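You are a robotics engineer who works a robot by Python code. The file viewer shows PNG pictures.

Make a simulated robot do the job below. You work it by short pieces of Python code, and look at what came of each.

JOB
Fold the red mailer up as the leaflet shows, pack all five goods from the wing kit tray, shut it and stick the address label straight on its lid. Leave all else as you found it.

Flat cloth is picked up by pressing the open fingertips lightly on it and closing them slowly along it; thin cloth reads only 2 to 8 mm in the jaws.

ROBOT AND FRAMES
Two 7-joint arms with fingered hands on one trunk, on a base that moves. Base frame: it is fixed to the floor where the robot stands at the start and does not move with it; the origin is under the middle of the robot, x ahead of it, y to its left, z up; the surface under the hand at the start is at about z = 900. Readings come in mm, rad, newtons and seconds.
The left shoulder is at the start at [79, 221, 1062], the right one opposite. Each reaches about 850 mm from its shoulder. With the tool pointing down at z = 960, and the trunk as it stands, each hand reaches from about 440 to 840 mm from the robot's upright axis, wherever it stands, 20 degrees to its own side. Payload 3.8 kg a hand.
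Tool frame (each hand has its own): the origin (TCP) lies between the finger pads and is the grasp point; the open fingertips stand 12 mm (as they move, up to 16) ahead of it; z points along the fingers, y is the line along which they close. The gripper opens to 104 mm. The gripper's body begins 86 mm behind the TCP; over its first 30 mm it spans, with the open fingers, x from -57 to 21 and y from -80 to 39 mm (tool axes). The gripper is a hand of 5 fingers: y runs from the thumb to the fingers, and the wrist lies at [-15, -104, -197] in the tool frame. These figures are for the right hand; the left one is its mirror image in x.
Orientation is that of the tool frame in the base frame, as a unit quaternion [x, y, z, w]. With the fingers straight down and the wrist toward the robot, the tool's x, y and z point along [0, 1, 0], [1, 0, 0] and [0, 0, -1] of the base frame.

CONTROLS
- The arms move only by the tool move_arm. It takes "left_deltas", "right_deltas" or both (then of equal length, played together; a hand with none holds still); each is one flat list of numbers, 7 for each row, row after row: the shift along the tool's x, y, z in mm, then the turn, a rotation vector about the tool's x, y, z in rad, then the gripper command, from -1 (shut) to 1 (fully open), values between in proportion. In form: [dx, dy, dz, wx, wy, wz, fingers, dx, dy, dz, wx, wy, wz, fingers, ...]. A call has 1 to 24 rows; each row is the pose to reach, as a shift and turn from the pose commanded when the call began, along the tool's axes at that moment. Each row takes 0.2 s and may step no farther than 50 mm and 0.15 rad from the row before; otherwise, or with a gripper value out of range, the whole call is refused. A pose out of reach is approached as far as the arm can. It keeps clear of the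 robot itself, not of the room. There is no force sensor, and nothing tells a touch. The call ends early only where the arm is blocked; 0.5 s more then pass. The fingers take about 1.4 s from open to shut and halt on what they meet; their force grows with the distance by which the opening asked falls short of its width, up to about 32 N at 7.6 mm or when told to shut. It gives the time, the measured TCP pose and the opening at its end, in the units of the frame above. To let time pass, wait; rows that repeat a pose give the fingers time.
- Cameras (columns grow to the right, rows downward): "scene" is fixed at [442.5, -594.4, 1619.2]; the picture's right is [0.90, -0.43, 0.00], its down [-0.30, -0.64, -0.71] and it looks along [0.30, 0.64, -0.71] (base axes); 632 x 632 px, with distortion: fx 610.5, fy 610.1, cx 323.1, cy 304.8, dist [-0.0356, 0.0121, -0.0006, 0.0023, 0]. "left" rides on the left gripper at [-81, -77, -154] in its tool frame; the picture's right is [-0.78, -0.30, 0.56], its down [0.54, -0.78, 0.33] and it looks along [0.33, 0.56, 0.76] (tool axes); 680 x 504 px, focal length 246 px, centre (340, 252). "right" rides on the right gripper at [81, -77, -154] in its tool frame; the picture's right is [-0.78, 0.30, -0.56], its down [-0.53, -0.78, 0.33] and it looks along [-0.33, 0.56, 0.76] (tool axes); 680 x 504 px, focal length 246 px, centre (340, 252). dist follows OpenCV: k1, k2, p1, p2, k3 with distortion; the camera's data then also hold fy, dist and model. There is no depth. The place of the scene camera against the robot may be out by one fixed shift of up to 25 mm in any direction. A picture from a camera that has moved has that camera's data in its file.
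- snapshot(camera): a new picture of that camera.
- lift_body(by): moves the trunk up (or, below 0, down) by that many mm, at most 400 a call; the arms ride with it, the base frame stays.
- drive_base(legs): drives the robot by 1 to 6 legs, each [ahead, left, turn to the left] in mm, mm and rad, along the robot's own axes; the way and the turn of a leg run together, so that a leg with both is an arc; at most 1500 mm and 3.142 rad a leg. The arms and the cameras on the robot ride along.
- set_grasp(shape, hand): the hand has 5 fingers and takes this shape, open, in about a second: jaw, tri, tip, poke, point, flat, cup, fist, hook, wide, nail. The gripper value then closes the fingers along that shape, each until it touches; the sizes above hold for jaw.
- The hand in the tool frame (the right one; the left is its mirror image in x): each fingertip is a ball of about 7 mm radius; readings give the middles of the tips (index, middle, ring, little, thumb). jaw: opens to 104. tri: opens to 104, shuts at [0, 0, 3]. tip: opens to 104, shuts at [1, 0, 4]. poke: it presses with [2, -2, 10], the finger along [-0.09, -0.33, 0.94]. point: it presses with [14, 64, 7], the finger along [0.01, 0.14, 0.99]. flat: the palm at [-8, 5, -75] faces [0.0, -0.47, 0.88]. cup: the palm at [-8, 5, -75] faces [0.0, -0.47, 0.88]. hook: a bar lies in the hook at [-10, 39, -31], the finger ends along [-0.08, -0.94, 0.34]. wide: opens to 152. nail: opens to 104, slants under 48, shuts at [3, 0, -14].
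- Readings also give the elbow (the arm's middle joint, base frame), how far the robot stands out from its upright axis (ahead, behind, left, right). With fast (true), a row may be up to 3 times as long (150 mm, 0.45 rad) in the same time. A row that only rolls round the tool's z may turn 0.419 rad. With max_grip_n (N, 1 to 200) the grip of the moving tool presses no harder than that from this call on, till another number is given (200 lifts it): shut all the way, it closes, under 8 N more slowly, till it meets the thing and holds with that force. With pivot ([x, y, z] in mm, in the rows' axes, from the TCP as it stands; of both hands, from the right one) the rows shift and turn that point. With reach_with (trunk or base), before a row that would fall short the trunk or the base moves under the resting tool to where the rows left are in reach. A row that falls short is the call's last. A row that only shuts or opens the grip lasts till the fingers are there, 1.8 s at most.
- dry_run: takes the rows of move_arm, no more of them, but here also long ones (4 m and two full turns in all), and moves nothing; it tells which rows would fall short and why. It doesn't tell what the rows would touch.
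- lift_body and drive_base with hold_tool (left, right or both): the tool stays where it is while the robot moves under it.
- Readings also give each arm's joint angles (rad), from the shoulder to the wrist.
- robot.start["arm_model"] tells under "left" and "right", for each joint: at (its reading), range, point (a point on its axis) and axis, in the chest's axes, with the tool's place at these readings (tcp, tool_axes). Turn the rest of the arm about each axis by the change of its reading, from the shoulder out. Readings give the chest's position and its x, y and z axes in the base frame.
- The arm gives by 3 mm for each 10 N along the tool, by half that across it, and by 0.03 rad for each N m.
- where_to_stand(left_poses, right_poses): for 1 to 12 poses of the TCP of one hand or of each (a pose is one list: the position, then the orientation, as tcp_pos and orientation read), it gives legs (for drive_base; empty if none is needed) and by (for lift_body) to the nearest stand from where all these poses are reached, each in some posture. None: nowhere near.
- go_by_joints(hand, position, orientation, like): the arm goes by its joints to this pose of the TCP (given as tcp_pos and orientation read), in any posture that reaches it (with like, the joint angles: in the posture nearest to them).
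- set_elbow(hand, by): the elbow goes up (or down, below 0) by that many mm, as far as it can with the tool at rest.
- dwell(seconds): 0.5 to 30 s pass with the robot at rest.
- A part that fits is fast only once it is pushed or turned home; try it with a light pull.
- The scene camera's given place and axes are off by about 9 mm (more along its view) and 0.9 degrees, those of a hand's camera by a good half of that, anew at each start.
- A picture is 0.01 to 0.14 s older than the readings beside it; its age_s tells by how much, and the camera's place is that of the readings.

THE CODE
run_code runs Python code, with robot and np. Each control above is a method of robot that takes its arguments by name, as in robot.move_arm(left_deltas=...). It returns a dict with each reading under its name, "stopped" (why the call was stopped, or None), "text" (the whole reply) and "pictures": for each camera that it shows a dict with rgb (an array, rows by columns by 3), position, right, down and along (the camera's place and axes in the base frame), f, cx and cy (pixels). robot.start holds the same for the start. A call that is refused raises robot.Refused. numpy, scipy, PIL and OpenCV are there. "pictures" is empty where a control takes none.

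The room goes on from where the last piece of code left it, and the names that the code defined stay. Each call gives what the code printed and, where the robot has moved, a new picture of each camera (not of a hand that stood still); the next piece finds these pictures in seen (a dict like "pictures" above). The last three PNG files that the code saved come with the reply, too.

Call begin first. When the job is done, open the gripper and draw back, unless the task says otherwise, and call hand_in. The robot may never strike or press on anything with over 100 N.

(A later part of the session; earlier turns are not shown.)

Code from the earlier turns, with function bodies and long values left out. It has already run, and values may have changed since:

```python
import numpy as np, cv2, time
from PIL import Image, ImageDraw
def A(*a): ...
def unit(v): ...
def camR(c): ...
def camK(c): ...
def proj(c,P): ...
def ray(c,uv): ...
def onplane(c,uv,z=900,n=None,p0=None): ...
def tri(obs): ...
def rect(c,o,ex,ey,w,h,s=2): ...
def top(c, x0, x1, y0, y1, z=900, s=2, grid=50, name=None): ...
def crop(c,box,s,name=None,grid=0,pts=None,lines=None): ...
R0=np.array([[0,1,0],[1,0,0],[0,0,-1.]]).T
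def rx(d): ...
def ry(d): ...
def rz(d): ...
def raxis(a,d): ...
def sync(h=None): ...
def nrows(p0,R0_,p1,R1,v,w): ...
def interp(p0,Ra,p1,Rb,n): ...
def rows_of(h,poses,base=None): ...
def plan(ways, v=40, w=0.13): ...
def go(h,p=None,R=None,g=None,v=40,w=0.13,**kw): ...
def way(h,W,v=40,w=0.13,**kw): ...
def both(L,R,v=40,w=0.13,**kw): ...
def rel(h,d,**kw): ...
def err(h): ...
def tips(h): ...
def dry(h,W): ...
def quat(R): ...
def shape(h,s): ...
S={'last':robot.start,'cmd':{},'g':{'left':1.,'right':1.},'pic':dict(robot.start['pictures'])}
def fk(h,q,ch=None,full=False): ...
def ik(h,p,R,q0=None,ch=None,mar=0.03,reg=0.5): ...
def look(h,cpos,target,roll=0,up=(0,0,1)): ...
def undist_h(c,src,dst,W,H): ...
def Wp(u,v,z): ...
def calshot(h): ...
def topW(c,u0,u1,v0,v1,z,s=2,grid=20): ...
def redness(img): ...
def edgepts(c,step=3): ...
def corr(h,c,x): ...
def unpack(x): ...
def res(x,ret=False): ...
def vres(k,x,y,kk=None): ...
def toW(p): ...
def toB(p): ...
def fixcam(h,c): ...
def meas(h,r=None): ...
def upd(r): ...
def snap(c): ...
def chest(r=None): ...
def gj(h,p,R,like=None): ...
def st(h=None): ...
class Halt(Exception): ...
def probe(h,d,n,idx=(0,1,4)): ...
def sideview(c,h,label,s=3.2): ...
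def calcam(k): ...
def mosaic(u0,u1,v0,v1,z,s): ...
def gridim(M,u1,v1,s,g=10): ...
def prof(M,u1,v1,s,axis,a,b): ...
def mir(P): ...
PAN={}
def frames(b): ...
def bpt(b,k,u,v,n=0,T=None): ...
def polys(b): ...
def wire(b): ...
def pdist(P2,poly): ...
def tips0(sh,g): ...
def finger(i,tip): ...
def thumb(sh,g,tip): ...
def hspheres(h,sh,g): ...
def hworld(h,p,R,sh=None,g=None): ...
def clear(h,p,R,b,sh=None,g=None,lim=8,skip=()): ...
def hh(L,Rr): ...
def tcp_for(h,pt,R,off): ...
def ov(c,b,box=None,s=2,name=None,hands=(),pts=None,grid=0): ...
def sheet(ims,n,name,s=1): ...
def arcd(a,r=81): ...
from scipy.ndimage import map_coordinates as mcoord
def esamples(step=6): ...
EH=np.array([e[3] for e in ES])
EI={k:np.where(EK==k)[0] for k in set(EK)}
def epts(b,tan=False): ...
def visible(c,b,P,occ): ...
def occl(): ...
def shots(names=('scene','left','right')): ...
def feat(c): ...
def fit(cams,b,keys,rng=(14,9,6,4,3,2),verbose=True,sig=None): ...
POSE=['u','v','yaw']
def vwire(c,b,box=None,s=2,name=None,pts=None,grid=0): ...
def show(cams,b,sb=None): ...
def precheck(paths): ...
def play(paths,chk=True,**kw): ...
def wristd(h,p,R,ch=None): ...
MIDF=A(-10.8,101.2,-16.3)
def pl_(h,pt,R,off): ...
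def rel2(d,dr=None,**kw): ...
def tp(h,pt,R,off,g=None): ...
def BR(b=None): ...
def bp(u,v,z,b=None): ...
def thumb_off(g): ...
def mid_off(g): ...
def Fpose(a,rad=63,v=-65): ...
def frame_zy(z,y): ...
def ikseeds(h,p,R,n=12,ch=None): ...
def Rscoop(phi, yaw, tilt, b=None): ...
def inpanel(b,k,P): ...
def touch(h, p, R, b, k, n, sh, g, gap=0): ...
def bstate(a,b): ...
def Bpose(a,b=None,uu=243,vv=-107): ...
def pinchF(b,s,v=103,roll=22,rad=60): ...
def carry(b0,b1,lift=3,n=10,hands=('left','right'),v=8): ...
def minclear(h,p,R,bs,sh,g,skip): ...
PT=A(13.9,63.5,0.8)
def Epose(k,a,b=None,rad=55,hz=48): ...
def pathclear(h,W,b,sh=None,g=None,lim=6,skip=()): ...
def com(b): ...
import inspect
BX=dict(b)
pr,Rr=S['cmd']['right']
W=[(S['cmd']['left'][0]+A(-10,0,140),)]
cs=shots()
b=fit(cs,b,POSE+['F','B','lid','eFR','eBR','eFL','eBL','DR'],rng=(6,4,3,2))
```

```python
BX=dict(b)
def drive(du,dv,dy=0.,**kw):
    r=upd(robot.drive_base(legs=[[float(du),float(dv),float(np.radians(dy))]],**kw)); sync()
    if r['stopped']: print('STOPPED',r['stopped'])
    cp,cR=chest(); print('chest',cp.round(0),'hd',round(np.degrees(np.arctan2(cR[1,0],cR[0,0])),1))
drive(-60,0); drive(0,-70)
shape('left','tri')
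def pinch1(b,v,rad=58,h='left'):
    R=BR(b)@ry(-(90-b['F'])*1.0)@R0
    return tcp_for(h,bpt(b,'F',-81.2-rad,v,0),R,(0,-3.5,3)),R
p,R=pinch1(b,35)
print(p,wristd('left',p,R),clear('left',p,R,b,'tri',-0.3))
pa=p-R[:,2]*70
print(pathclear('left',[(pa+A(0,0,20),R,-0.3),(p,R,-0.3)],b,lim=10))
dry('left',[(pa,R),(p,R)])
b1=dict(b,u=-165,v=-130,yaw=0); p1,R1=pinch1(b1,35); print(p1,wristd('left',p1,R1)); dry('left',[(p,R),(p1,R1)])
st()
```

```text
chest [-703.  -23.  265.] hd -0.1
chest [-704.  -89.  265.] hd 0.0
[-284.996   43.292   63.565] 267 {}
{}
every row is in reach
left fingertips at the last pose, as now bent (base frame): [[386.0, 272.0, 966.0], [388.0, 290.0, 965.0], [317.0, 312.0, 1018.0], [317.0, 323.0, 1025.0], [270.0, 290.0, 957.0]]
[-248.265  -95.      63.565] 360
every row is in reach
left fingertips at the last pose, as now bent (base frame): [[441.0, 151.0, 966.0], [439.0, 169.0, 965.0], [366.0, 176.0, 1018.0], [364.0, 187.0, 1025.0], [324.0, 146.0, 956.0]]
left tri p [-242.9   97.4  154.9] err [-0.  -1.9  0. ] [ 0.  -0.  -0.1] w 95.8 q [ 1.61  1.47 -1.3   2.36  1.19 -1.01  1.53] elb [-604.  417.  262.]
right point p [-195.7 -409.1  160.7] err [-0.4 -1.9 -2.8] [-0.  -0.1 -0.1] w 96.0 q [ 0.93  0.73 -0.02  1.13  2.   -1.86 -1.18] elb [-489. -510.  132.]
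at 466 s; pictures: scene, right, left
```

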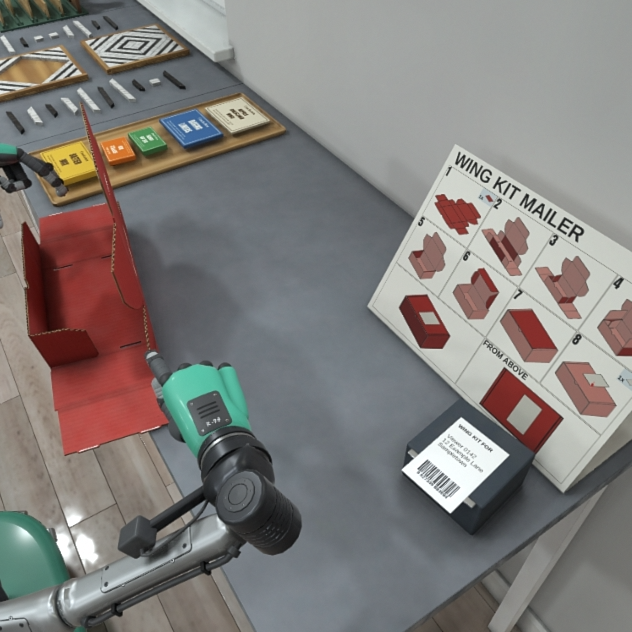

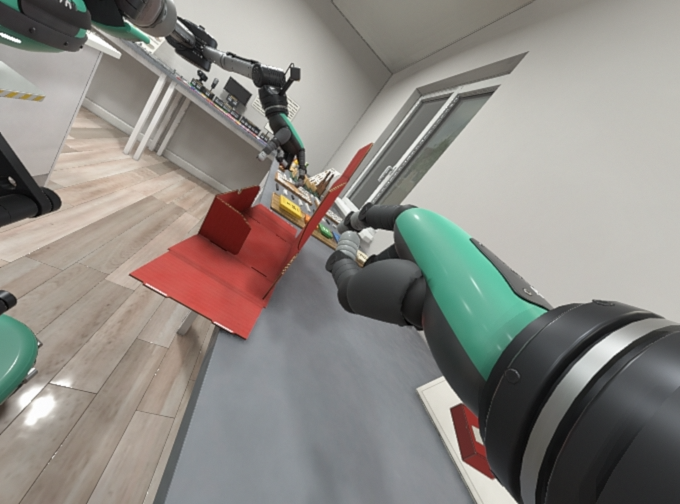

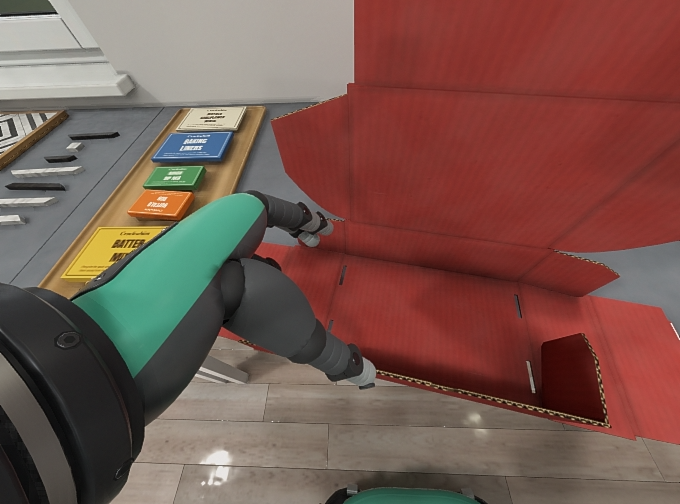

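```python
rel('right',(0,-30,0))
way('left',[(pa+A(0,0,20),R,-0.3),(pa,R,-0.3)]); go('left',p,R,-0.3,v=20)
go('left',g=-1); st('left')
carry(b,b1,lift=1,hands=('left',),v=12)
st('left')
cs=shots(); b=fit(cs,b1,POSE+['F','B','lid','eFR','eBR','eFL','eBL','DR']); show(cs,b,(0,60,360,600))
```

```text
left tri p [-284.9   42.7   64.5] err [ 0.1 -0.6  0.9] [-0.2 -0.2 -0. ] w 0.0 q [ 1.55  1.17 -1.46  2.45  0.85 -1.27  1.18] elb [-525.  388.  244.]
left tri p [-248.   -95.6   65.6] err [ 0.2 -0.6  2. ] [-0.1  0.3 -0.3] w 0.0 q [ 1.58  0.52 -1.49  2.1   0.76 -1.63  1.53] elb [-396.  249.  228.]
fit u=-167.4 v=-130.7 yaw=-0.3 F=88.0 B=88.9 lid=1.7 eFR=78.1 eBR=8.0 eFL=-0.8 eBL=-0.4 DR=16.6 rms 0.18
at 480 s; pictures: scene, right, left, a.png, b.png, c.png
```

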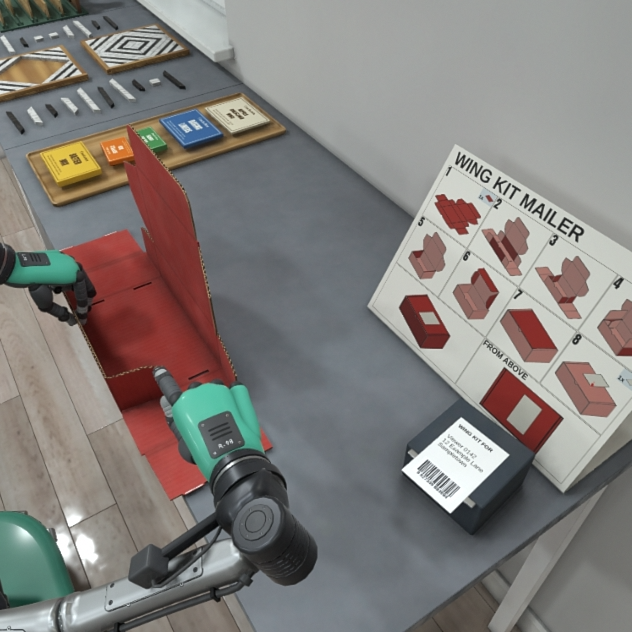

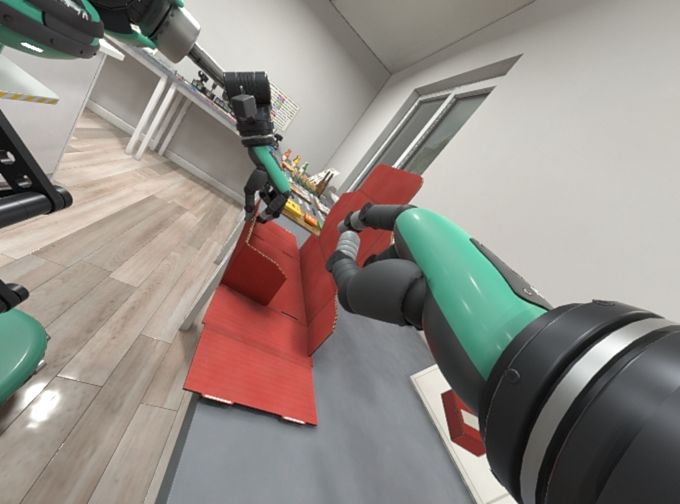

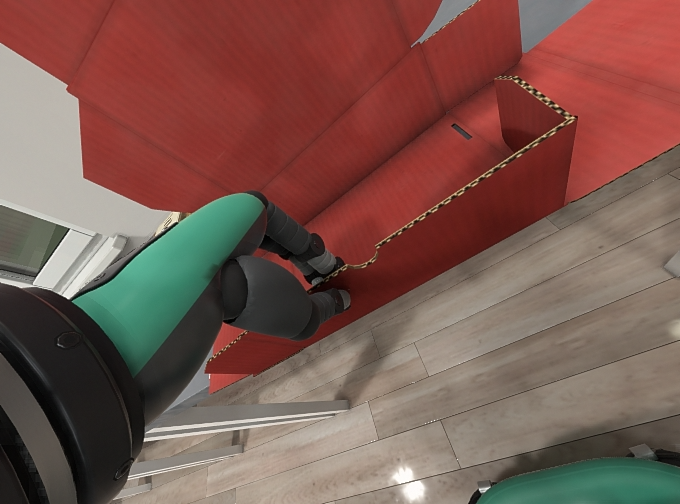

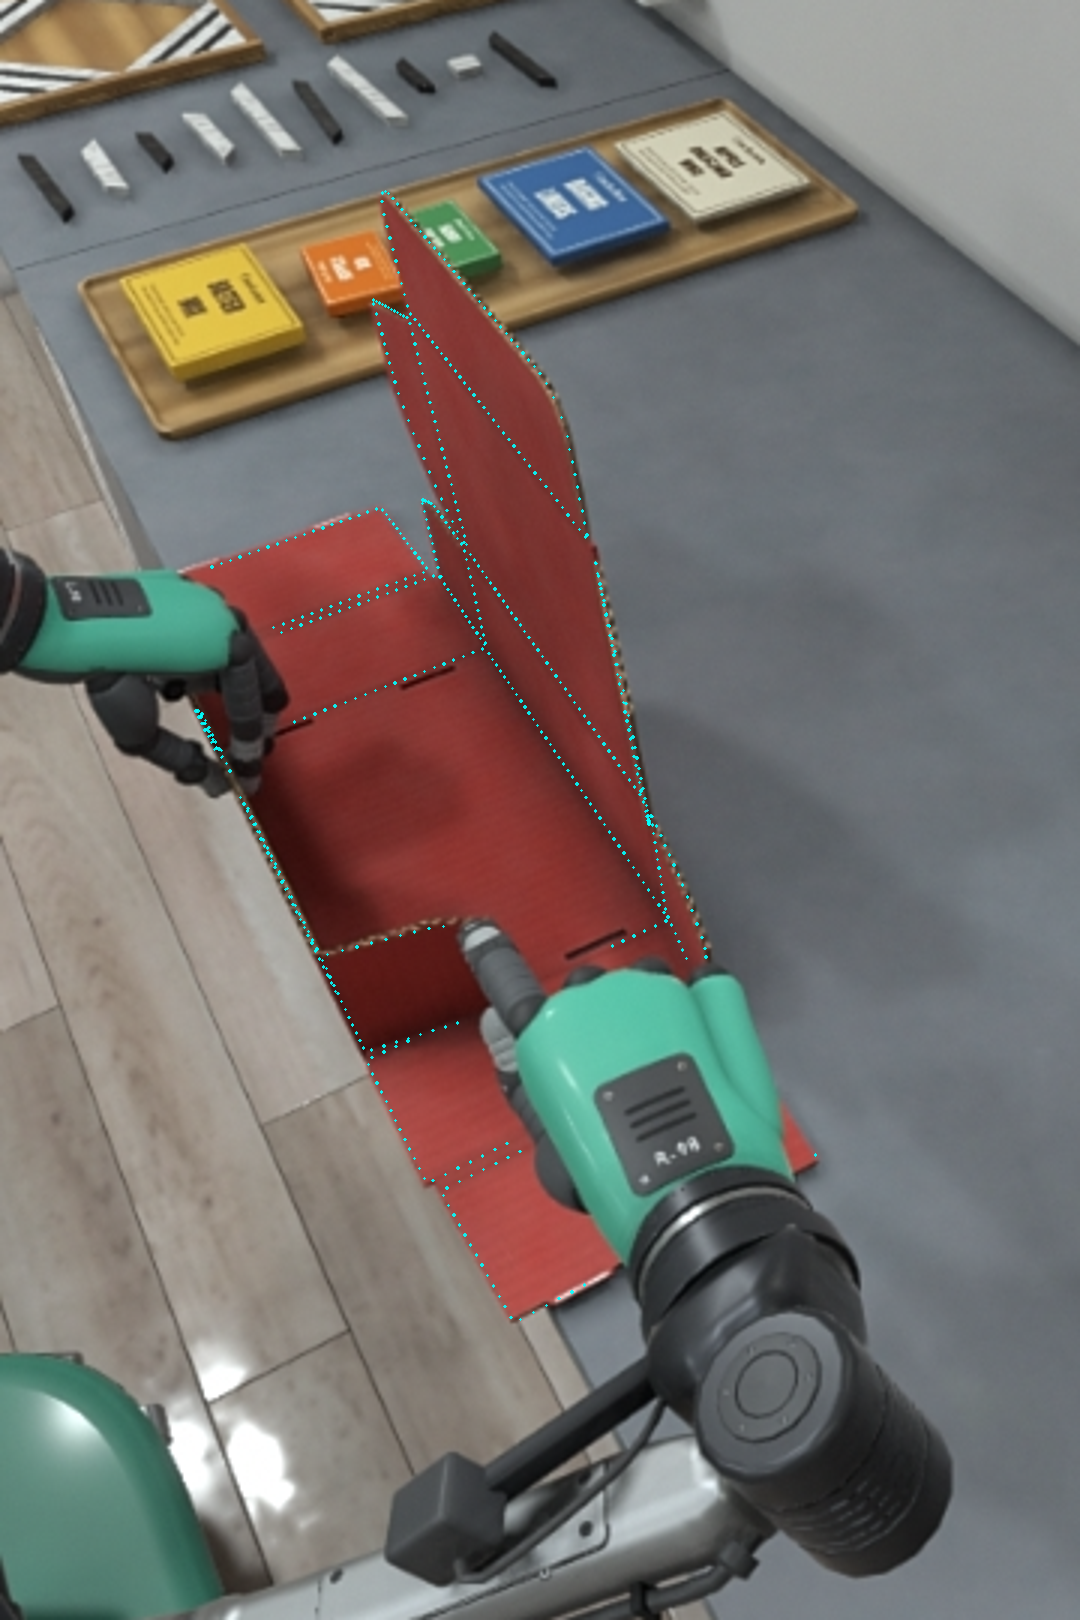

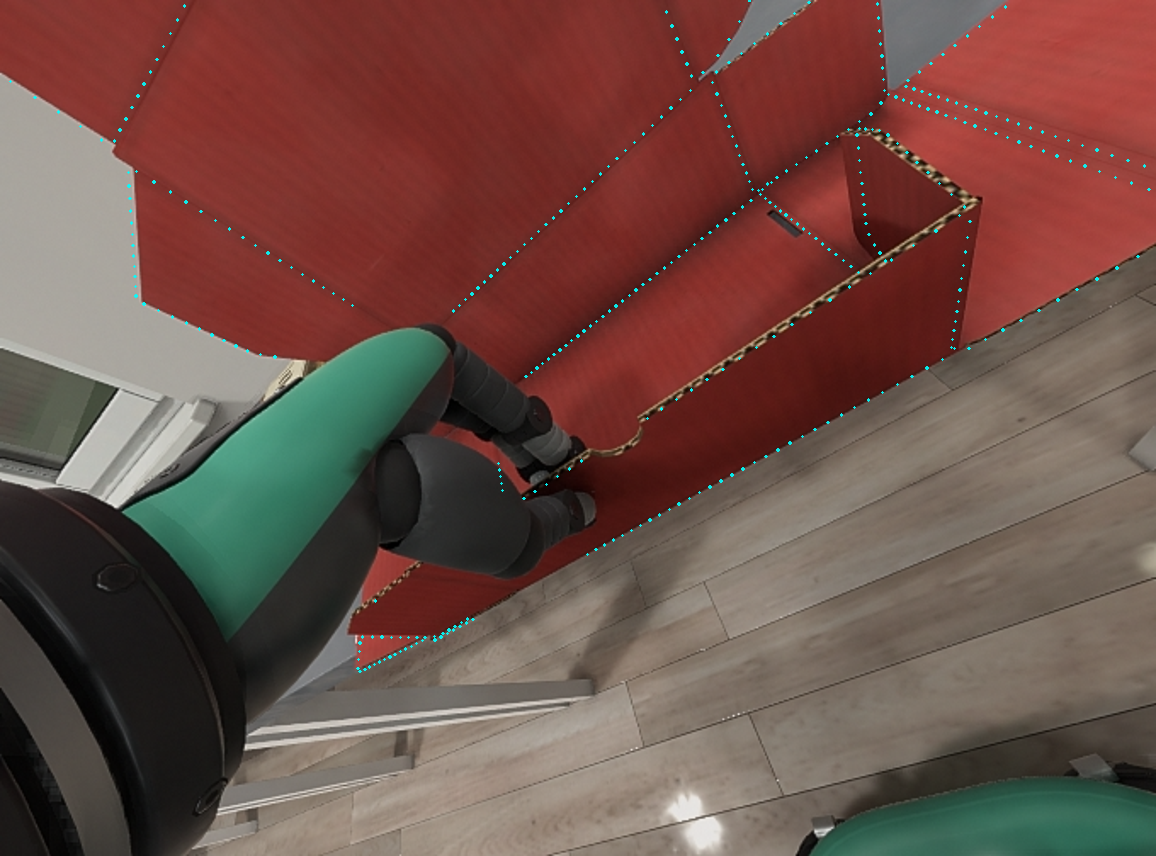

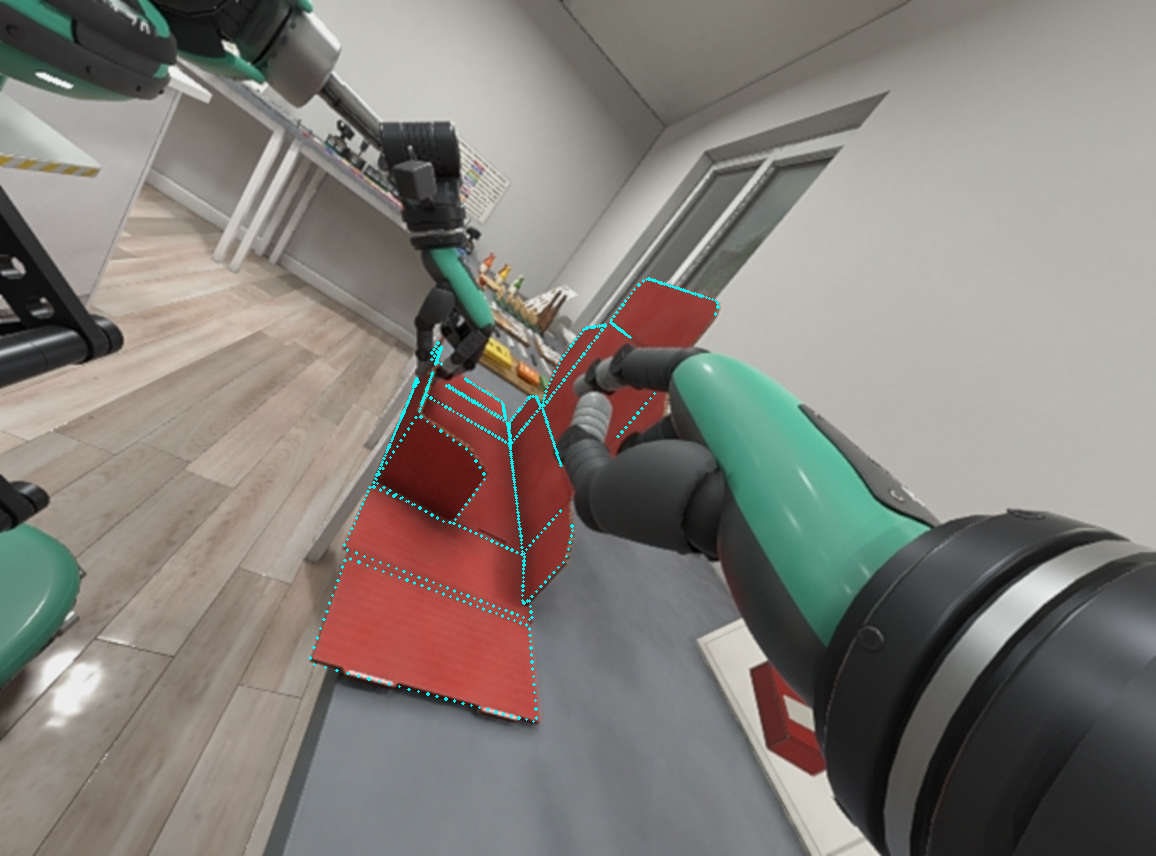

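```python
go('left',g=-0.3); way('left',[(S['cmd']['left'][0]+A(-5,0,70),)],v=25)
b['eFR']=86; cs=shots(); b=fit(cs,b,POSE+['F','B','lid','eFR','eBR','eFL','eBL','DR'],rng=(5,3,2)); BX=dict(b)
shape('left','jaw')
ch=(A(-650,-190,265),np.eye(3))
ph,Rh=bp(6,-40,13),BR()@R0
print(wristd('left',ph,Rh,ch),clear('left',ph,Rh,dict(b,eBR=125),'jaw',0.85,lim=15))
for a in [-10,8,30,60,90,110,125]:
    p,R=Epose('eBR',a); print(a,p.round(0),wristd('right',p,R,ch),clear('right',p,R,dict(b,eBR=a),'point',1,lim=10),hh((ph,Rh,'jaw',0.85),(p,R,'point',1)))
print(S['cmd'])
```

```text
fit u=-168.6 v=-131.4 yaw=-0.4 F=87.0 B=89.7 lid=1.3 eFR=84.2(?2) eBR=7.4 eFL=-0.6 eBL=-0.9 DR=16.7 rms 0.17
395 {'base': ('idx3', -1.5), 'B': ('mid1', 3.3), 'table': ('idx3', 0.3)}
-10 [ -59. -357.   10.] 576 {'eBR': ('idx2', 0.2)} (120.2, 'idx1', 'idx3')
8 [ -82. -361.   10.] 560 {'eBR': ('idx3', 0.2)} (117.2, 'idx1', 'idx3')
30 [-100. -356.   10.] 552 {'eBR': ('idx3', 0.2)} (110.5, 'idx1', 'idx3')
60 [-120. -338.   10.] 542 {'eBR': ('idx3', 0.2)} (93.9, 'idx1', 'idx3')
90 [-130. -312.   11.] 531 {'eBR': ('idx3', 0.2)} (70.3, 'idx1', 'idx3')
110 [-129. -292.   11.] 531 {'eBR': ('idx3', 0.2)} (52.1, 'idx1', 'idx3')
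125 [-124. -279.   11.] 533 {'eBR': ('idx3', 0.2)} (38.0, 'idx1', 'idx3')
{'left': (array([-253.265,  -95.   ,  133.565]), array([[-0.   ,  0.996,  0.091],
       [ 1.   , -0.   , -0.   ],
       [ 0.   ,  0.091, -0.996]])), 'right': (array([-195.31 , -437.257,  163.5  ]), array([[-0.996,  0.072,  0.056],
       [ 0.091,  0.763,  0.64 ],
       [ 0.003,  0.643, -0.766]]))}
at 484 s; pictures: scene, left
```

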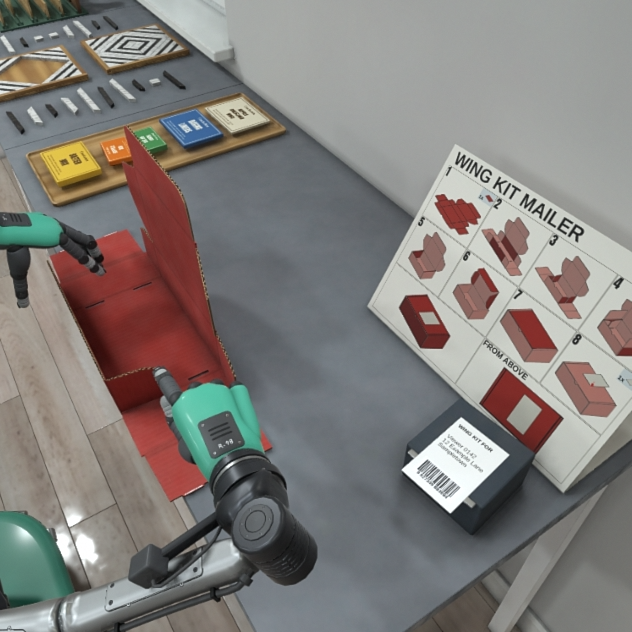

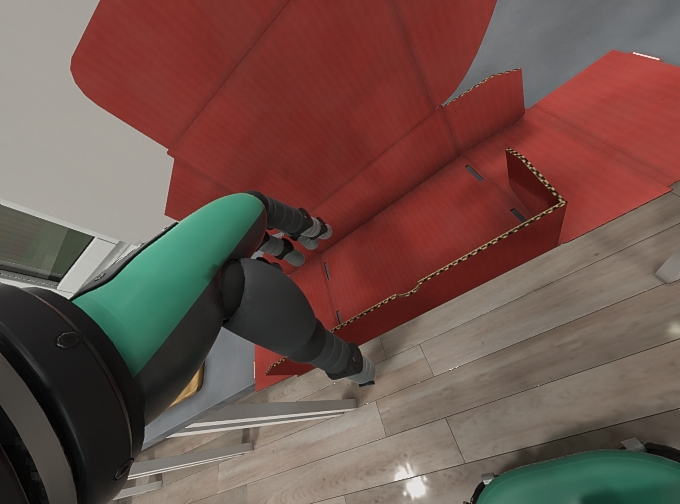

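```python
drive(54,-100)
ph,Rh=bp(6,-47,13),BR()@R0
print(clear('left',ph,Rh,dict(b,eBR=128),'jaw',0.85,lim=20))
way('left',[(ph+A(-10,0,110),Rh,0.85),(ph+A(-4,0,25),Rh,0.85)],v=30)
go('left',ph+A(0,0,2),v=10); go('left',ph+A(0,0,-9),v=4); st('left')
p0,R0e=Epose('eBR',-8)
W=[(p0+A(10,-70,90),R0e),(p0+A(10,-40,0),R0e),(p0,R0e)]
print(pathclear('right',W,b))
way('right',W,v=30)
way('right',[Epose('eBR',a) for a in range(0,41,8)],v=8)
st()
cs=shots(); b=fit(cs,dict(b,eBR=36),POSE+['F','B','lid','eFR','eBR','DR']); show(cs,b,(0,60,360,600))
```

```text
chest [-651. -193.  265.] hd 0.0
{'base': ('idx3', -1.5), 'B': ('mid1', 3.3), 'lid': ('mid1', 18.7), 'table': ('idx3', 0.3)}
left jaw p [-161.1 -179.6   12.2] err [ 1.8 -1.2  8.2] [-0.1 -1.3  0.2] w 95.8 q [ 1.48  0.55 -1.51  1.96  0.72 -1.48  1.42] elb [-351.  154.  204.]
{}
left jaw p [-159.9 -180.2   12.4] err [ 3.  -1.7  8.4] [-0.  -1.5  0.2] w 92.5 q [ 1.48  0.55 -1.51  1.96  0.72 -1.48  1.43] elb [-353.  152.  208.]
right point p [-106.2 -352.5    8.9] err [ 1.6 -0.6 -1.5] [-0.2  0.  -0. ] w 0.0 q [ 0.74  0.48 -0.21  1.18  1.85 -1.53 -1.38] elb [-437. -543.   63.]
fit u=-168.7 v=-130.6 yaw=-0.3 F=86.5 B=90.7 lid=3.3 eFR=81.5 eBR=28.9(?2) DR=13.5 rms 0.19
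at 495 s; pictures: scene, right, left, a.png, b.png, c.png
```

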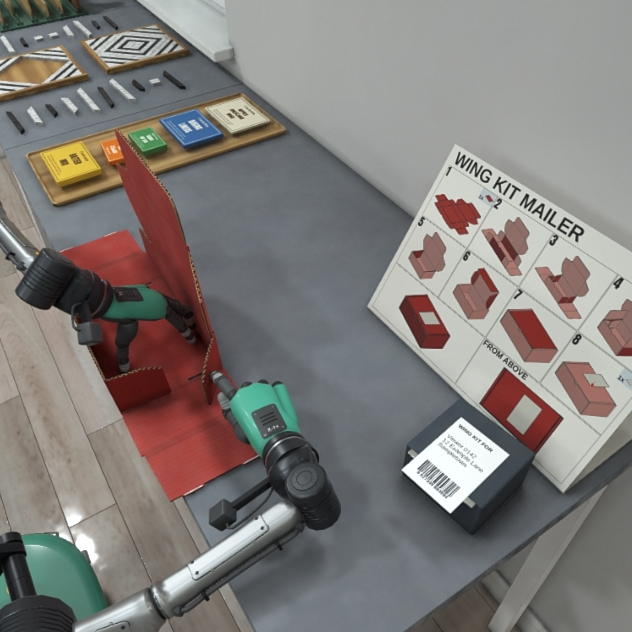

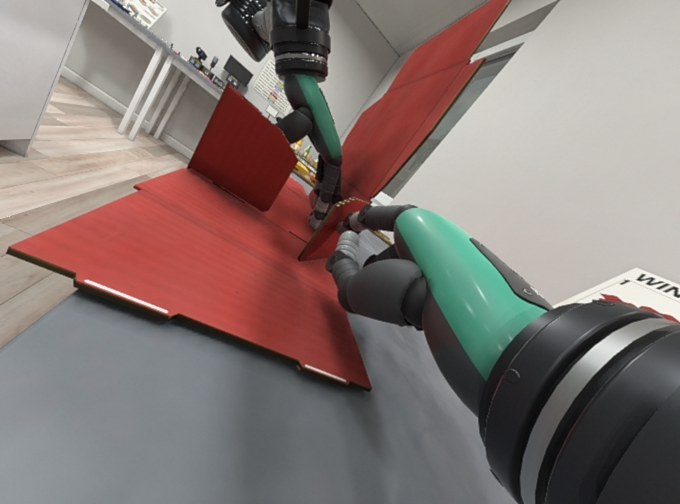

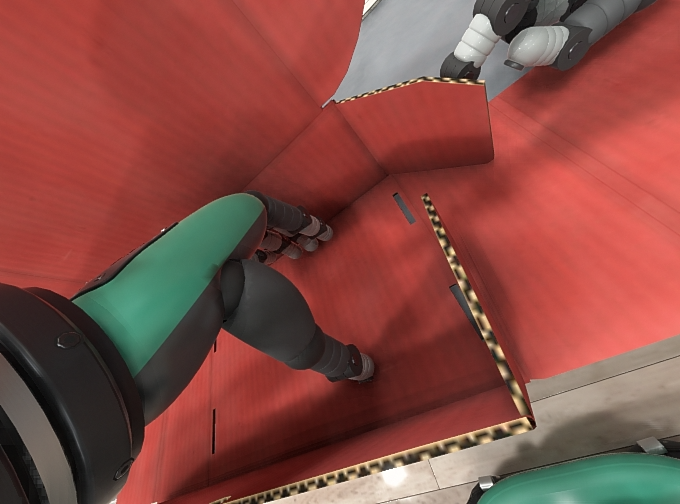

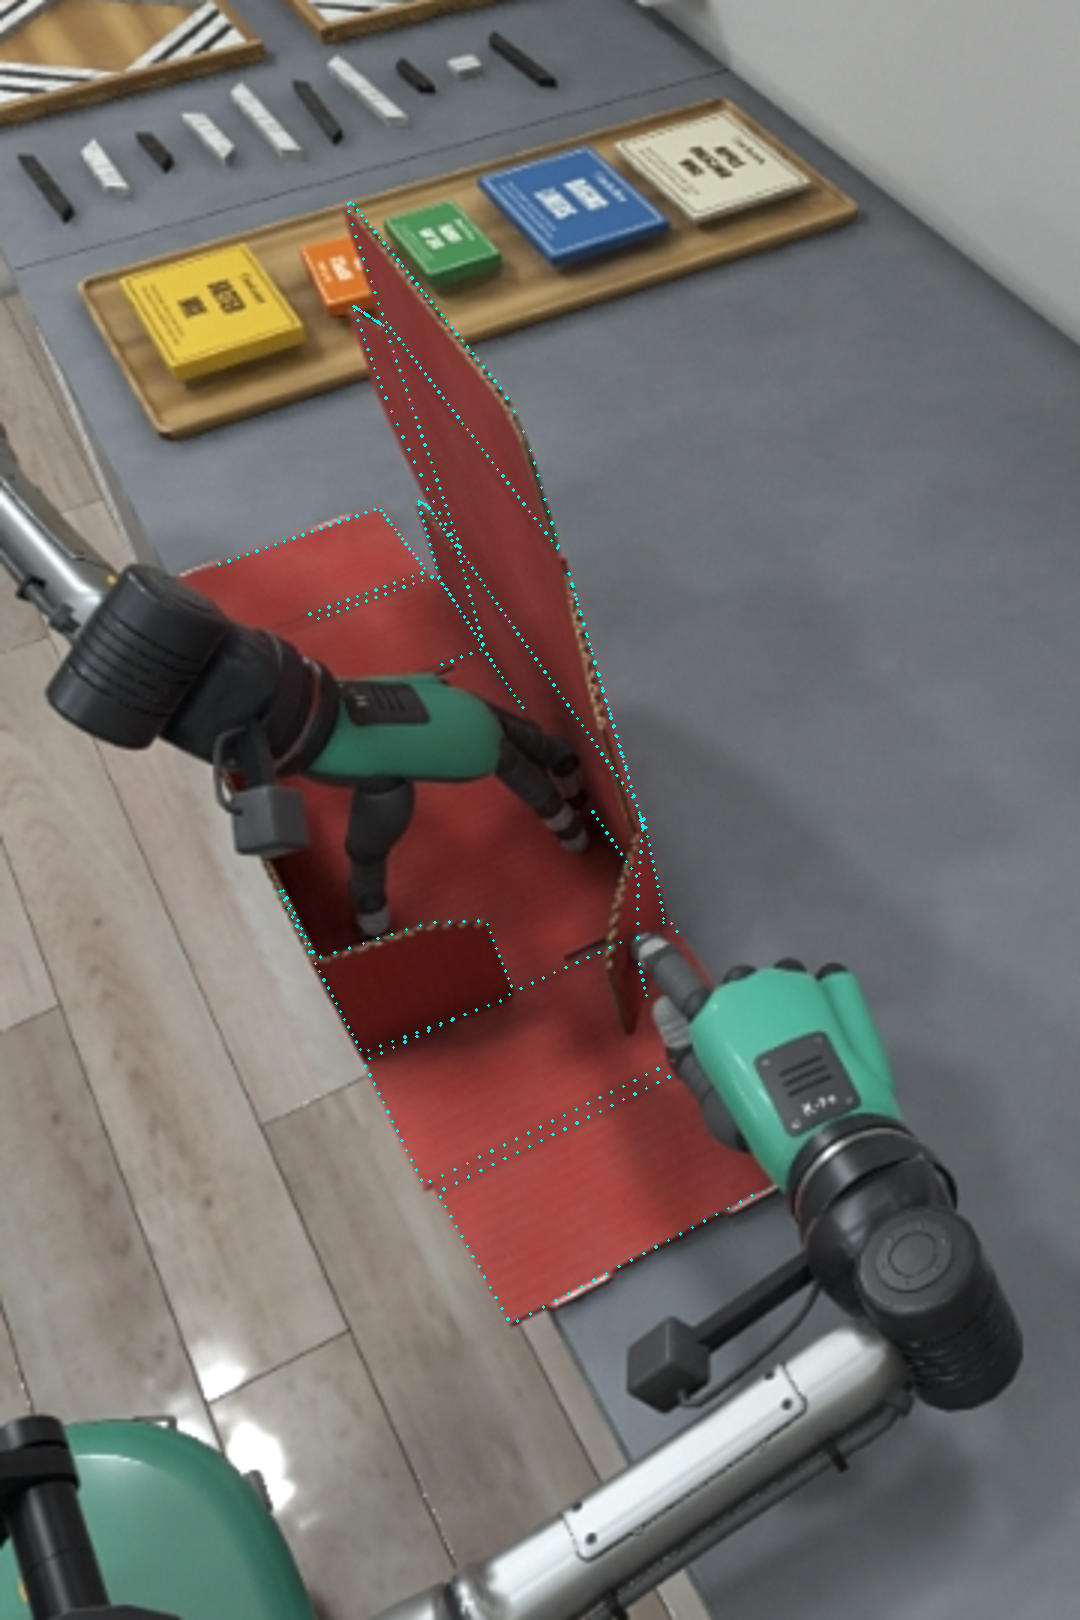

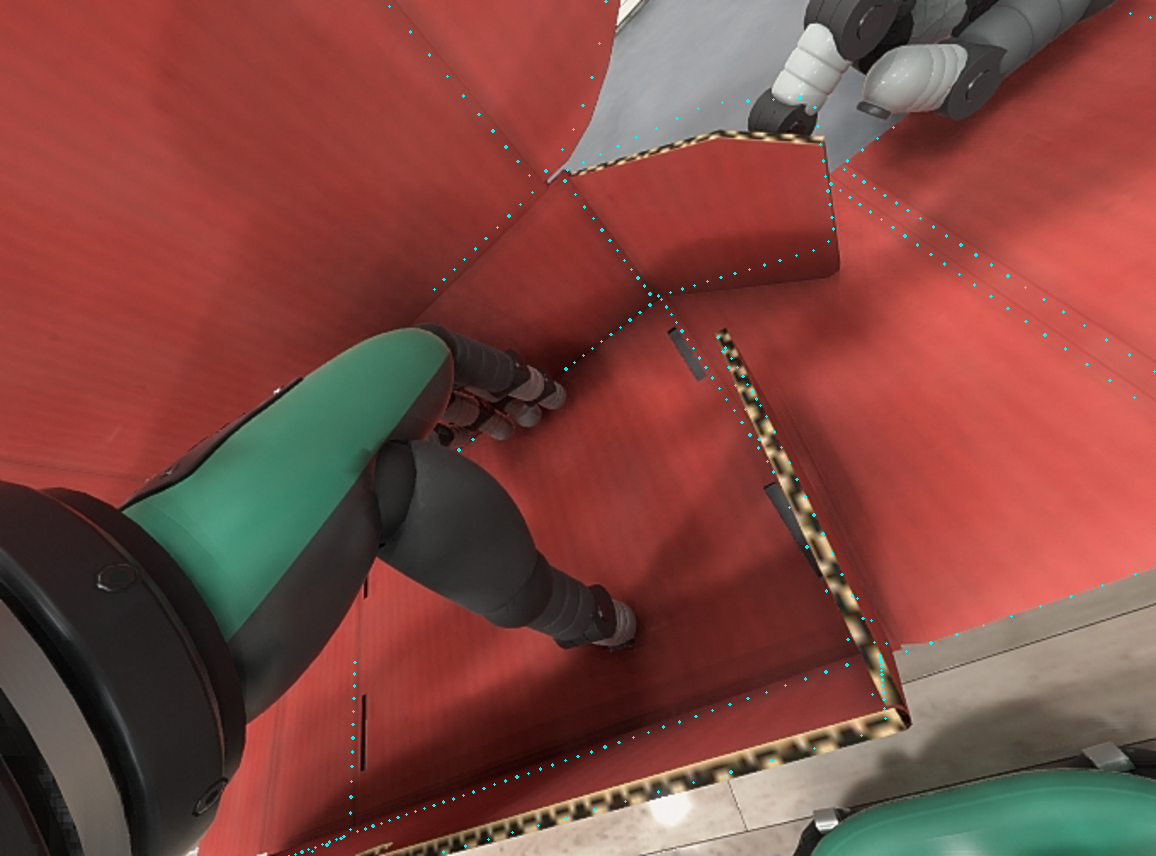

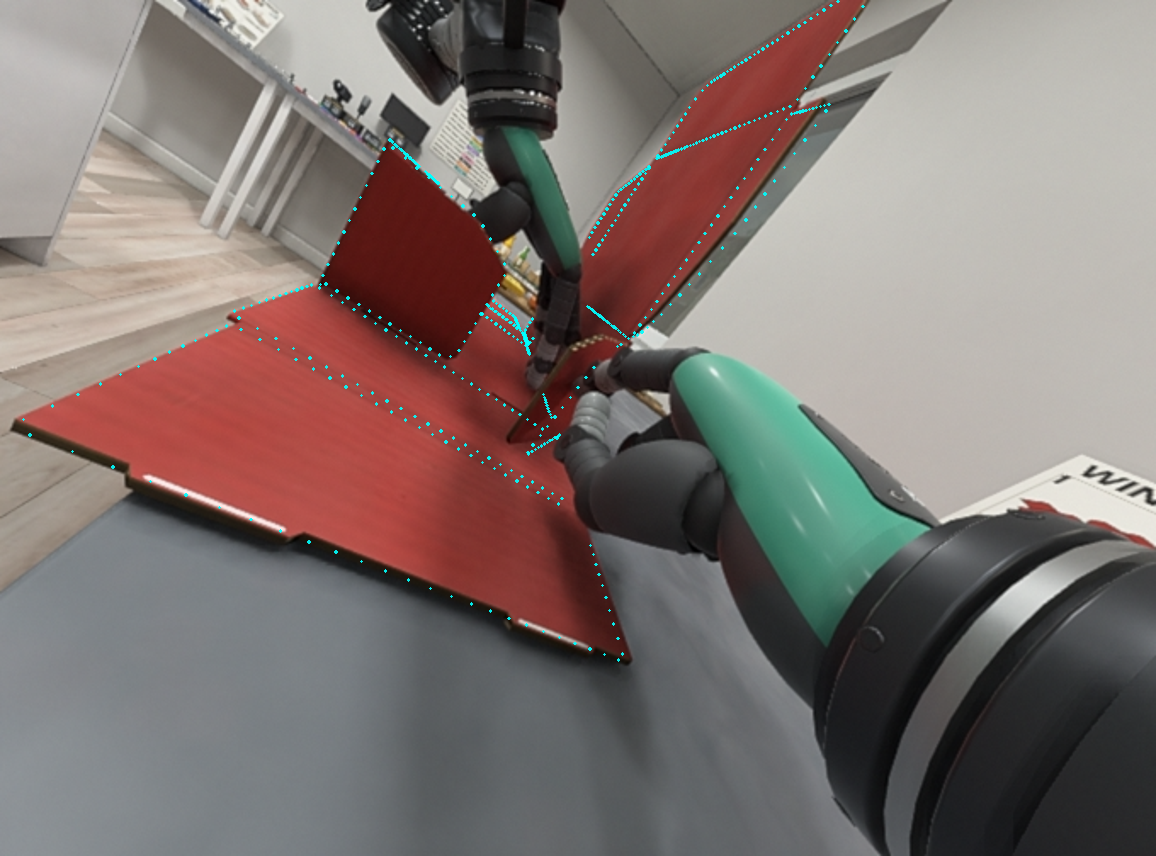

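```python
src='''
def desc(k):
    out=[k]
    for j,(par,*_) in PAN.items():
        if par==k: out+=desc(j)
    return out
def escore(cams,b,idx):
    P,D=epts(b,True); P=P[idx]; D=D[idx]; tot=0
    for c in cams:
        Rr,Rd=feat(c); q=proj(c,P); t=proj(c,P+D)-q; ok=np.isfinite(q).all(1)&np.isfinite(t).all(1)
        q=np.nan_to_num(q); t=np.nan_to_num(t); n=np.c_[-t[:,1],t[:,0]]/(np.linalg.norm(t,axis=1,keepdims=True)+1e-9)
        ok&=(q[:,0]>4)&(q[:,1]>4)&(q[:,0]<Rr.shape[1]-5)&(q[:,1]<Rr.shape[0]-5)&visible(c,b,P,c.get('occ'))
        if not ok.any(): continue
        ss=np.arange(-3,3.01,0.5); X=q[ok,None]+ss[None,:,None]*n[ok,None]
        v2=mcoord(Rd,[X[...,1],X[...,0]],order=1,mode='nearest'); g=np.abs(v2[:,4:]-v2[:,:-4])*(np.maximum(v2[:,4:],v2[:,:-4])>25)*np.exp(-0.5*(ss[2:-2]/2.)**2)
        tot+=np.minimum(g.max(1),35).sum()
    return tot
def scan(cams,b,k,lo,hi,step=1.5):
    idx=np.concatenate([EI[j] for j in desc(k) if j in EI]); idx=idx[~EH[idx]]
    xs=np.arange(lo,hi+1e-6,step); sc=np.array([escore(cams,dict(b,**{k:x}),idx) for x in xs]); i=sc.argmax()
    print('scan',k,xs[i],'peak/median %.1f'%(sc[i]/np.median(sc))); return dict(b,**{k:float(xs[i])})
def show1(cams,b,sb=(0,130,330,520),name='a.png'):
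    ims=[vwire(c,b,sb if c['name']=='scene' else None,(756/(sb[3]-sb[1])) if c['name']=='scene' else 1.5) for c in cams]
    W=sum(i.width for i in ims[:1])+max([i.width for i in ims[1:]]+[0]); H=max(ims[0].height,sum(i.height for i in ims[1:]))
    M=Image.new('RGB',(W,H)); M.paste(ims[0],(0,0)); y=0
    for i in ims[1:]: M.paste(i,(ims[0].width,y)); y+=i.height
    M.save(name)
'''
open('lib8.py','w').write(src); exec(compile(src,'lib8.py','exec'))
b=scan(cs,b,'eBR',10,70)
way('right',[Epose('eBR',a) for a in list(range(48,125,8))+[125]],v=8)
cs=shots(); b=scan(cs,b,'eBR',90,140); b=fit(cs,b,POSE+['F','B','lid','eFR','eBR'],rng=(4,3,2)); show1(cs,b,name='a.png'); st()
way('right',[Epose('eBR',a) for a in [115,105,95,85,75,68]],v=10)
cs=shots(); b=scan(cs,b,'eBR',60,110); b=fit(cs,b,POSE+['F','B','lid','eFR','eBR'],rng=(4,3,2)); show1(cs,b,name='b.png')
```

```text
scan eBR 41.5 peak/median 1.6
scan eBR 123.0 peak/median 1.7
fit u=-168.1 v=-131.4 yaw=-0.3 F=85.6 B=90.2 lid=3.6 eFR=81.9 eBR=122.7 rms 0.16
left jaw p [-159.6 -179.7   12.3] err [ 3.3 -1.3  8.3] [-0.1 -1.5  0.3] w 92.1 q [ 1.48  0.55 -1.51  1.96  0.72 -1.48  1.43] elb [-352.  152.  202.]
right point p [-122.7 -280.6    9.4] err [ 1.3 -2.  -1.1] [ 0.2 -0.1  0.1] w 0.0 q [ 0.73  0.4  -0.3   1.26  1.82 -1.48 -1.34] elb [-435. -520.   50.]
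scan eBR 79.5 peak/median 2.1
fit u=-168.1 v=-131.0 yaw=-0.3 F=85.7 B=88.4 lid=6.5 eFR=81.1 eBR=79.4 rms 0.16
at 499 s; pictures: scene, right, a.png, b.png
```

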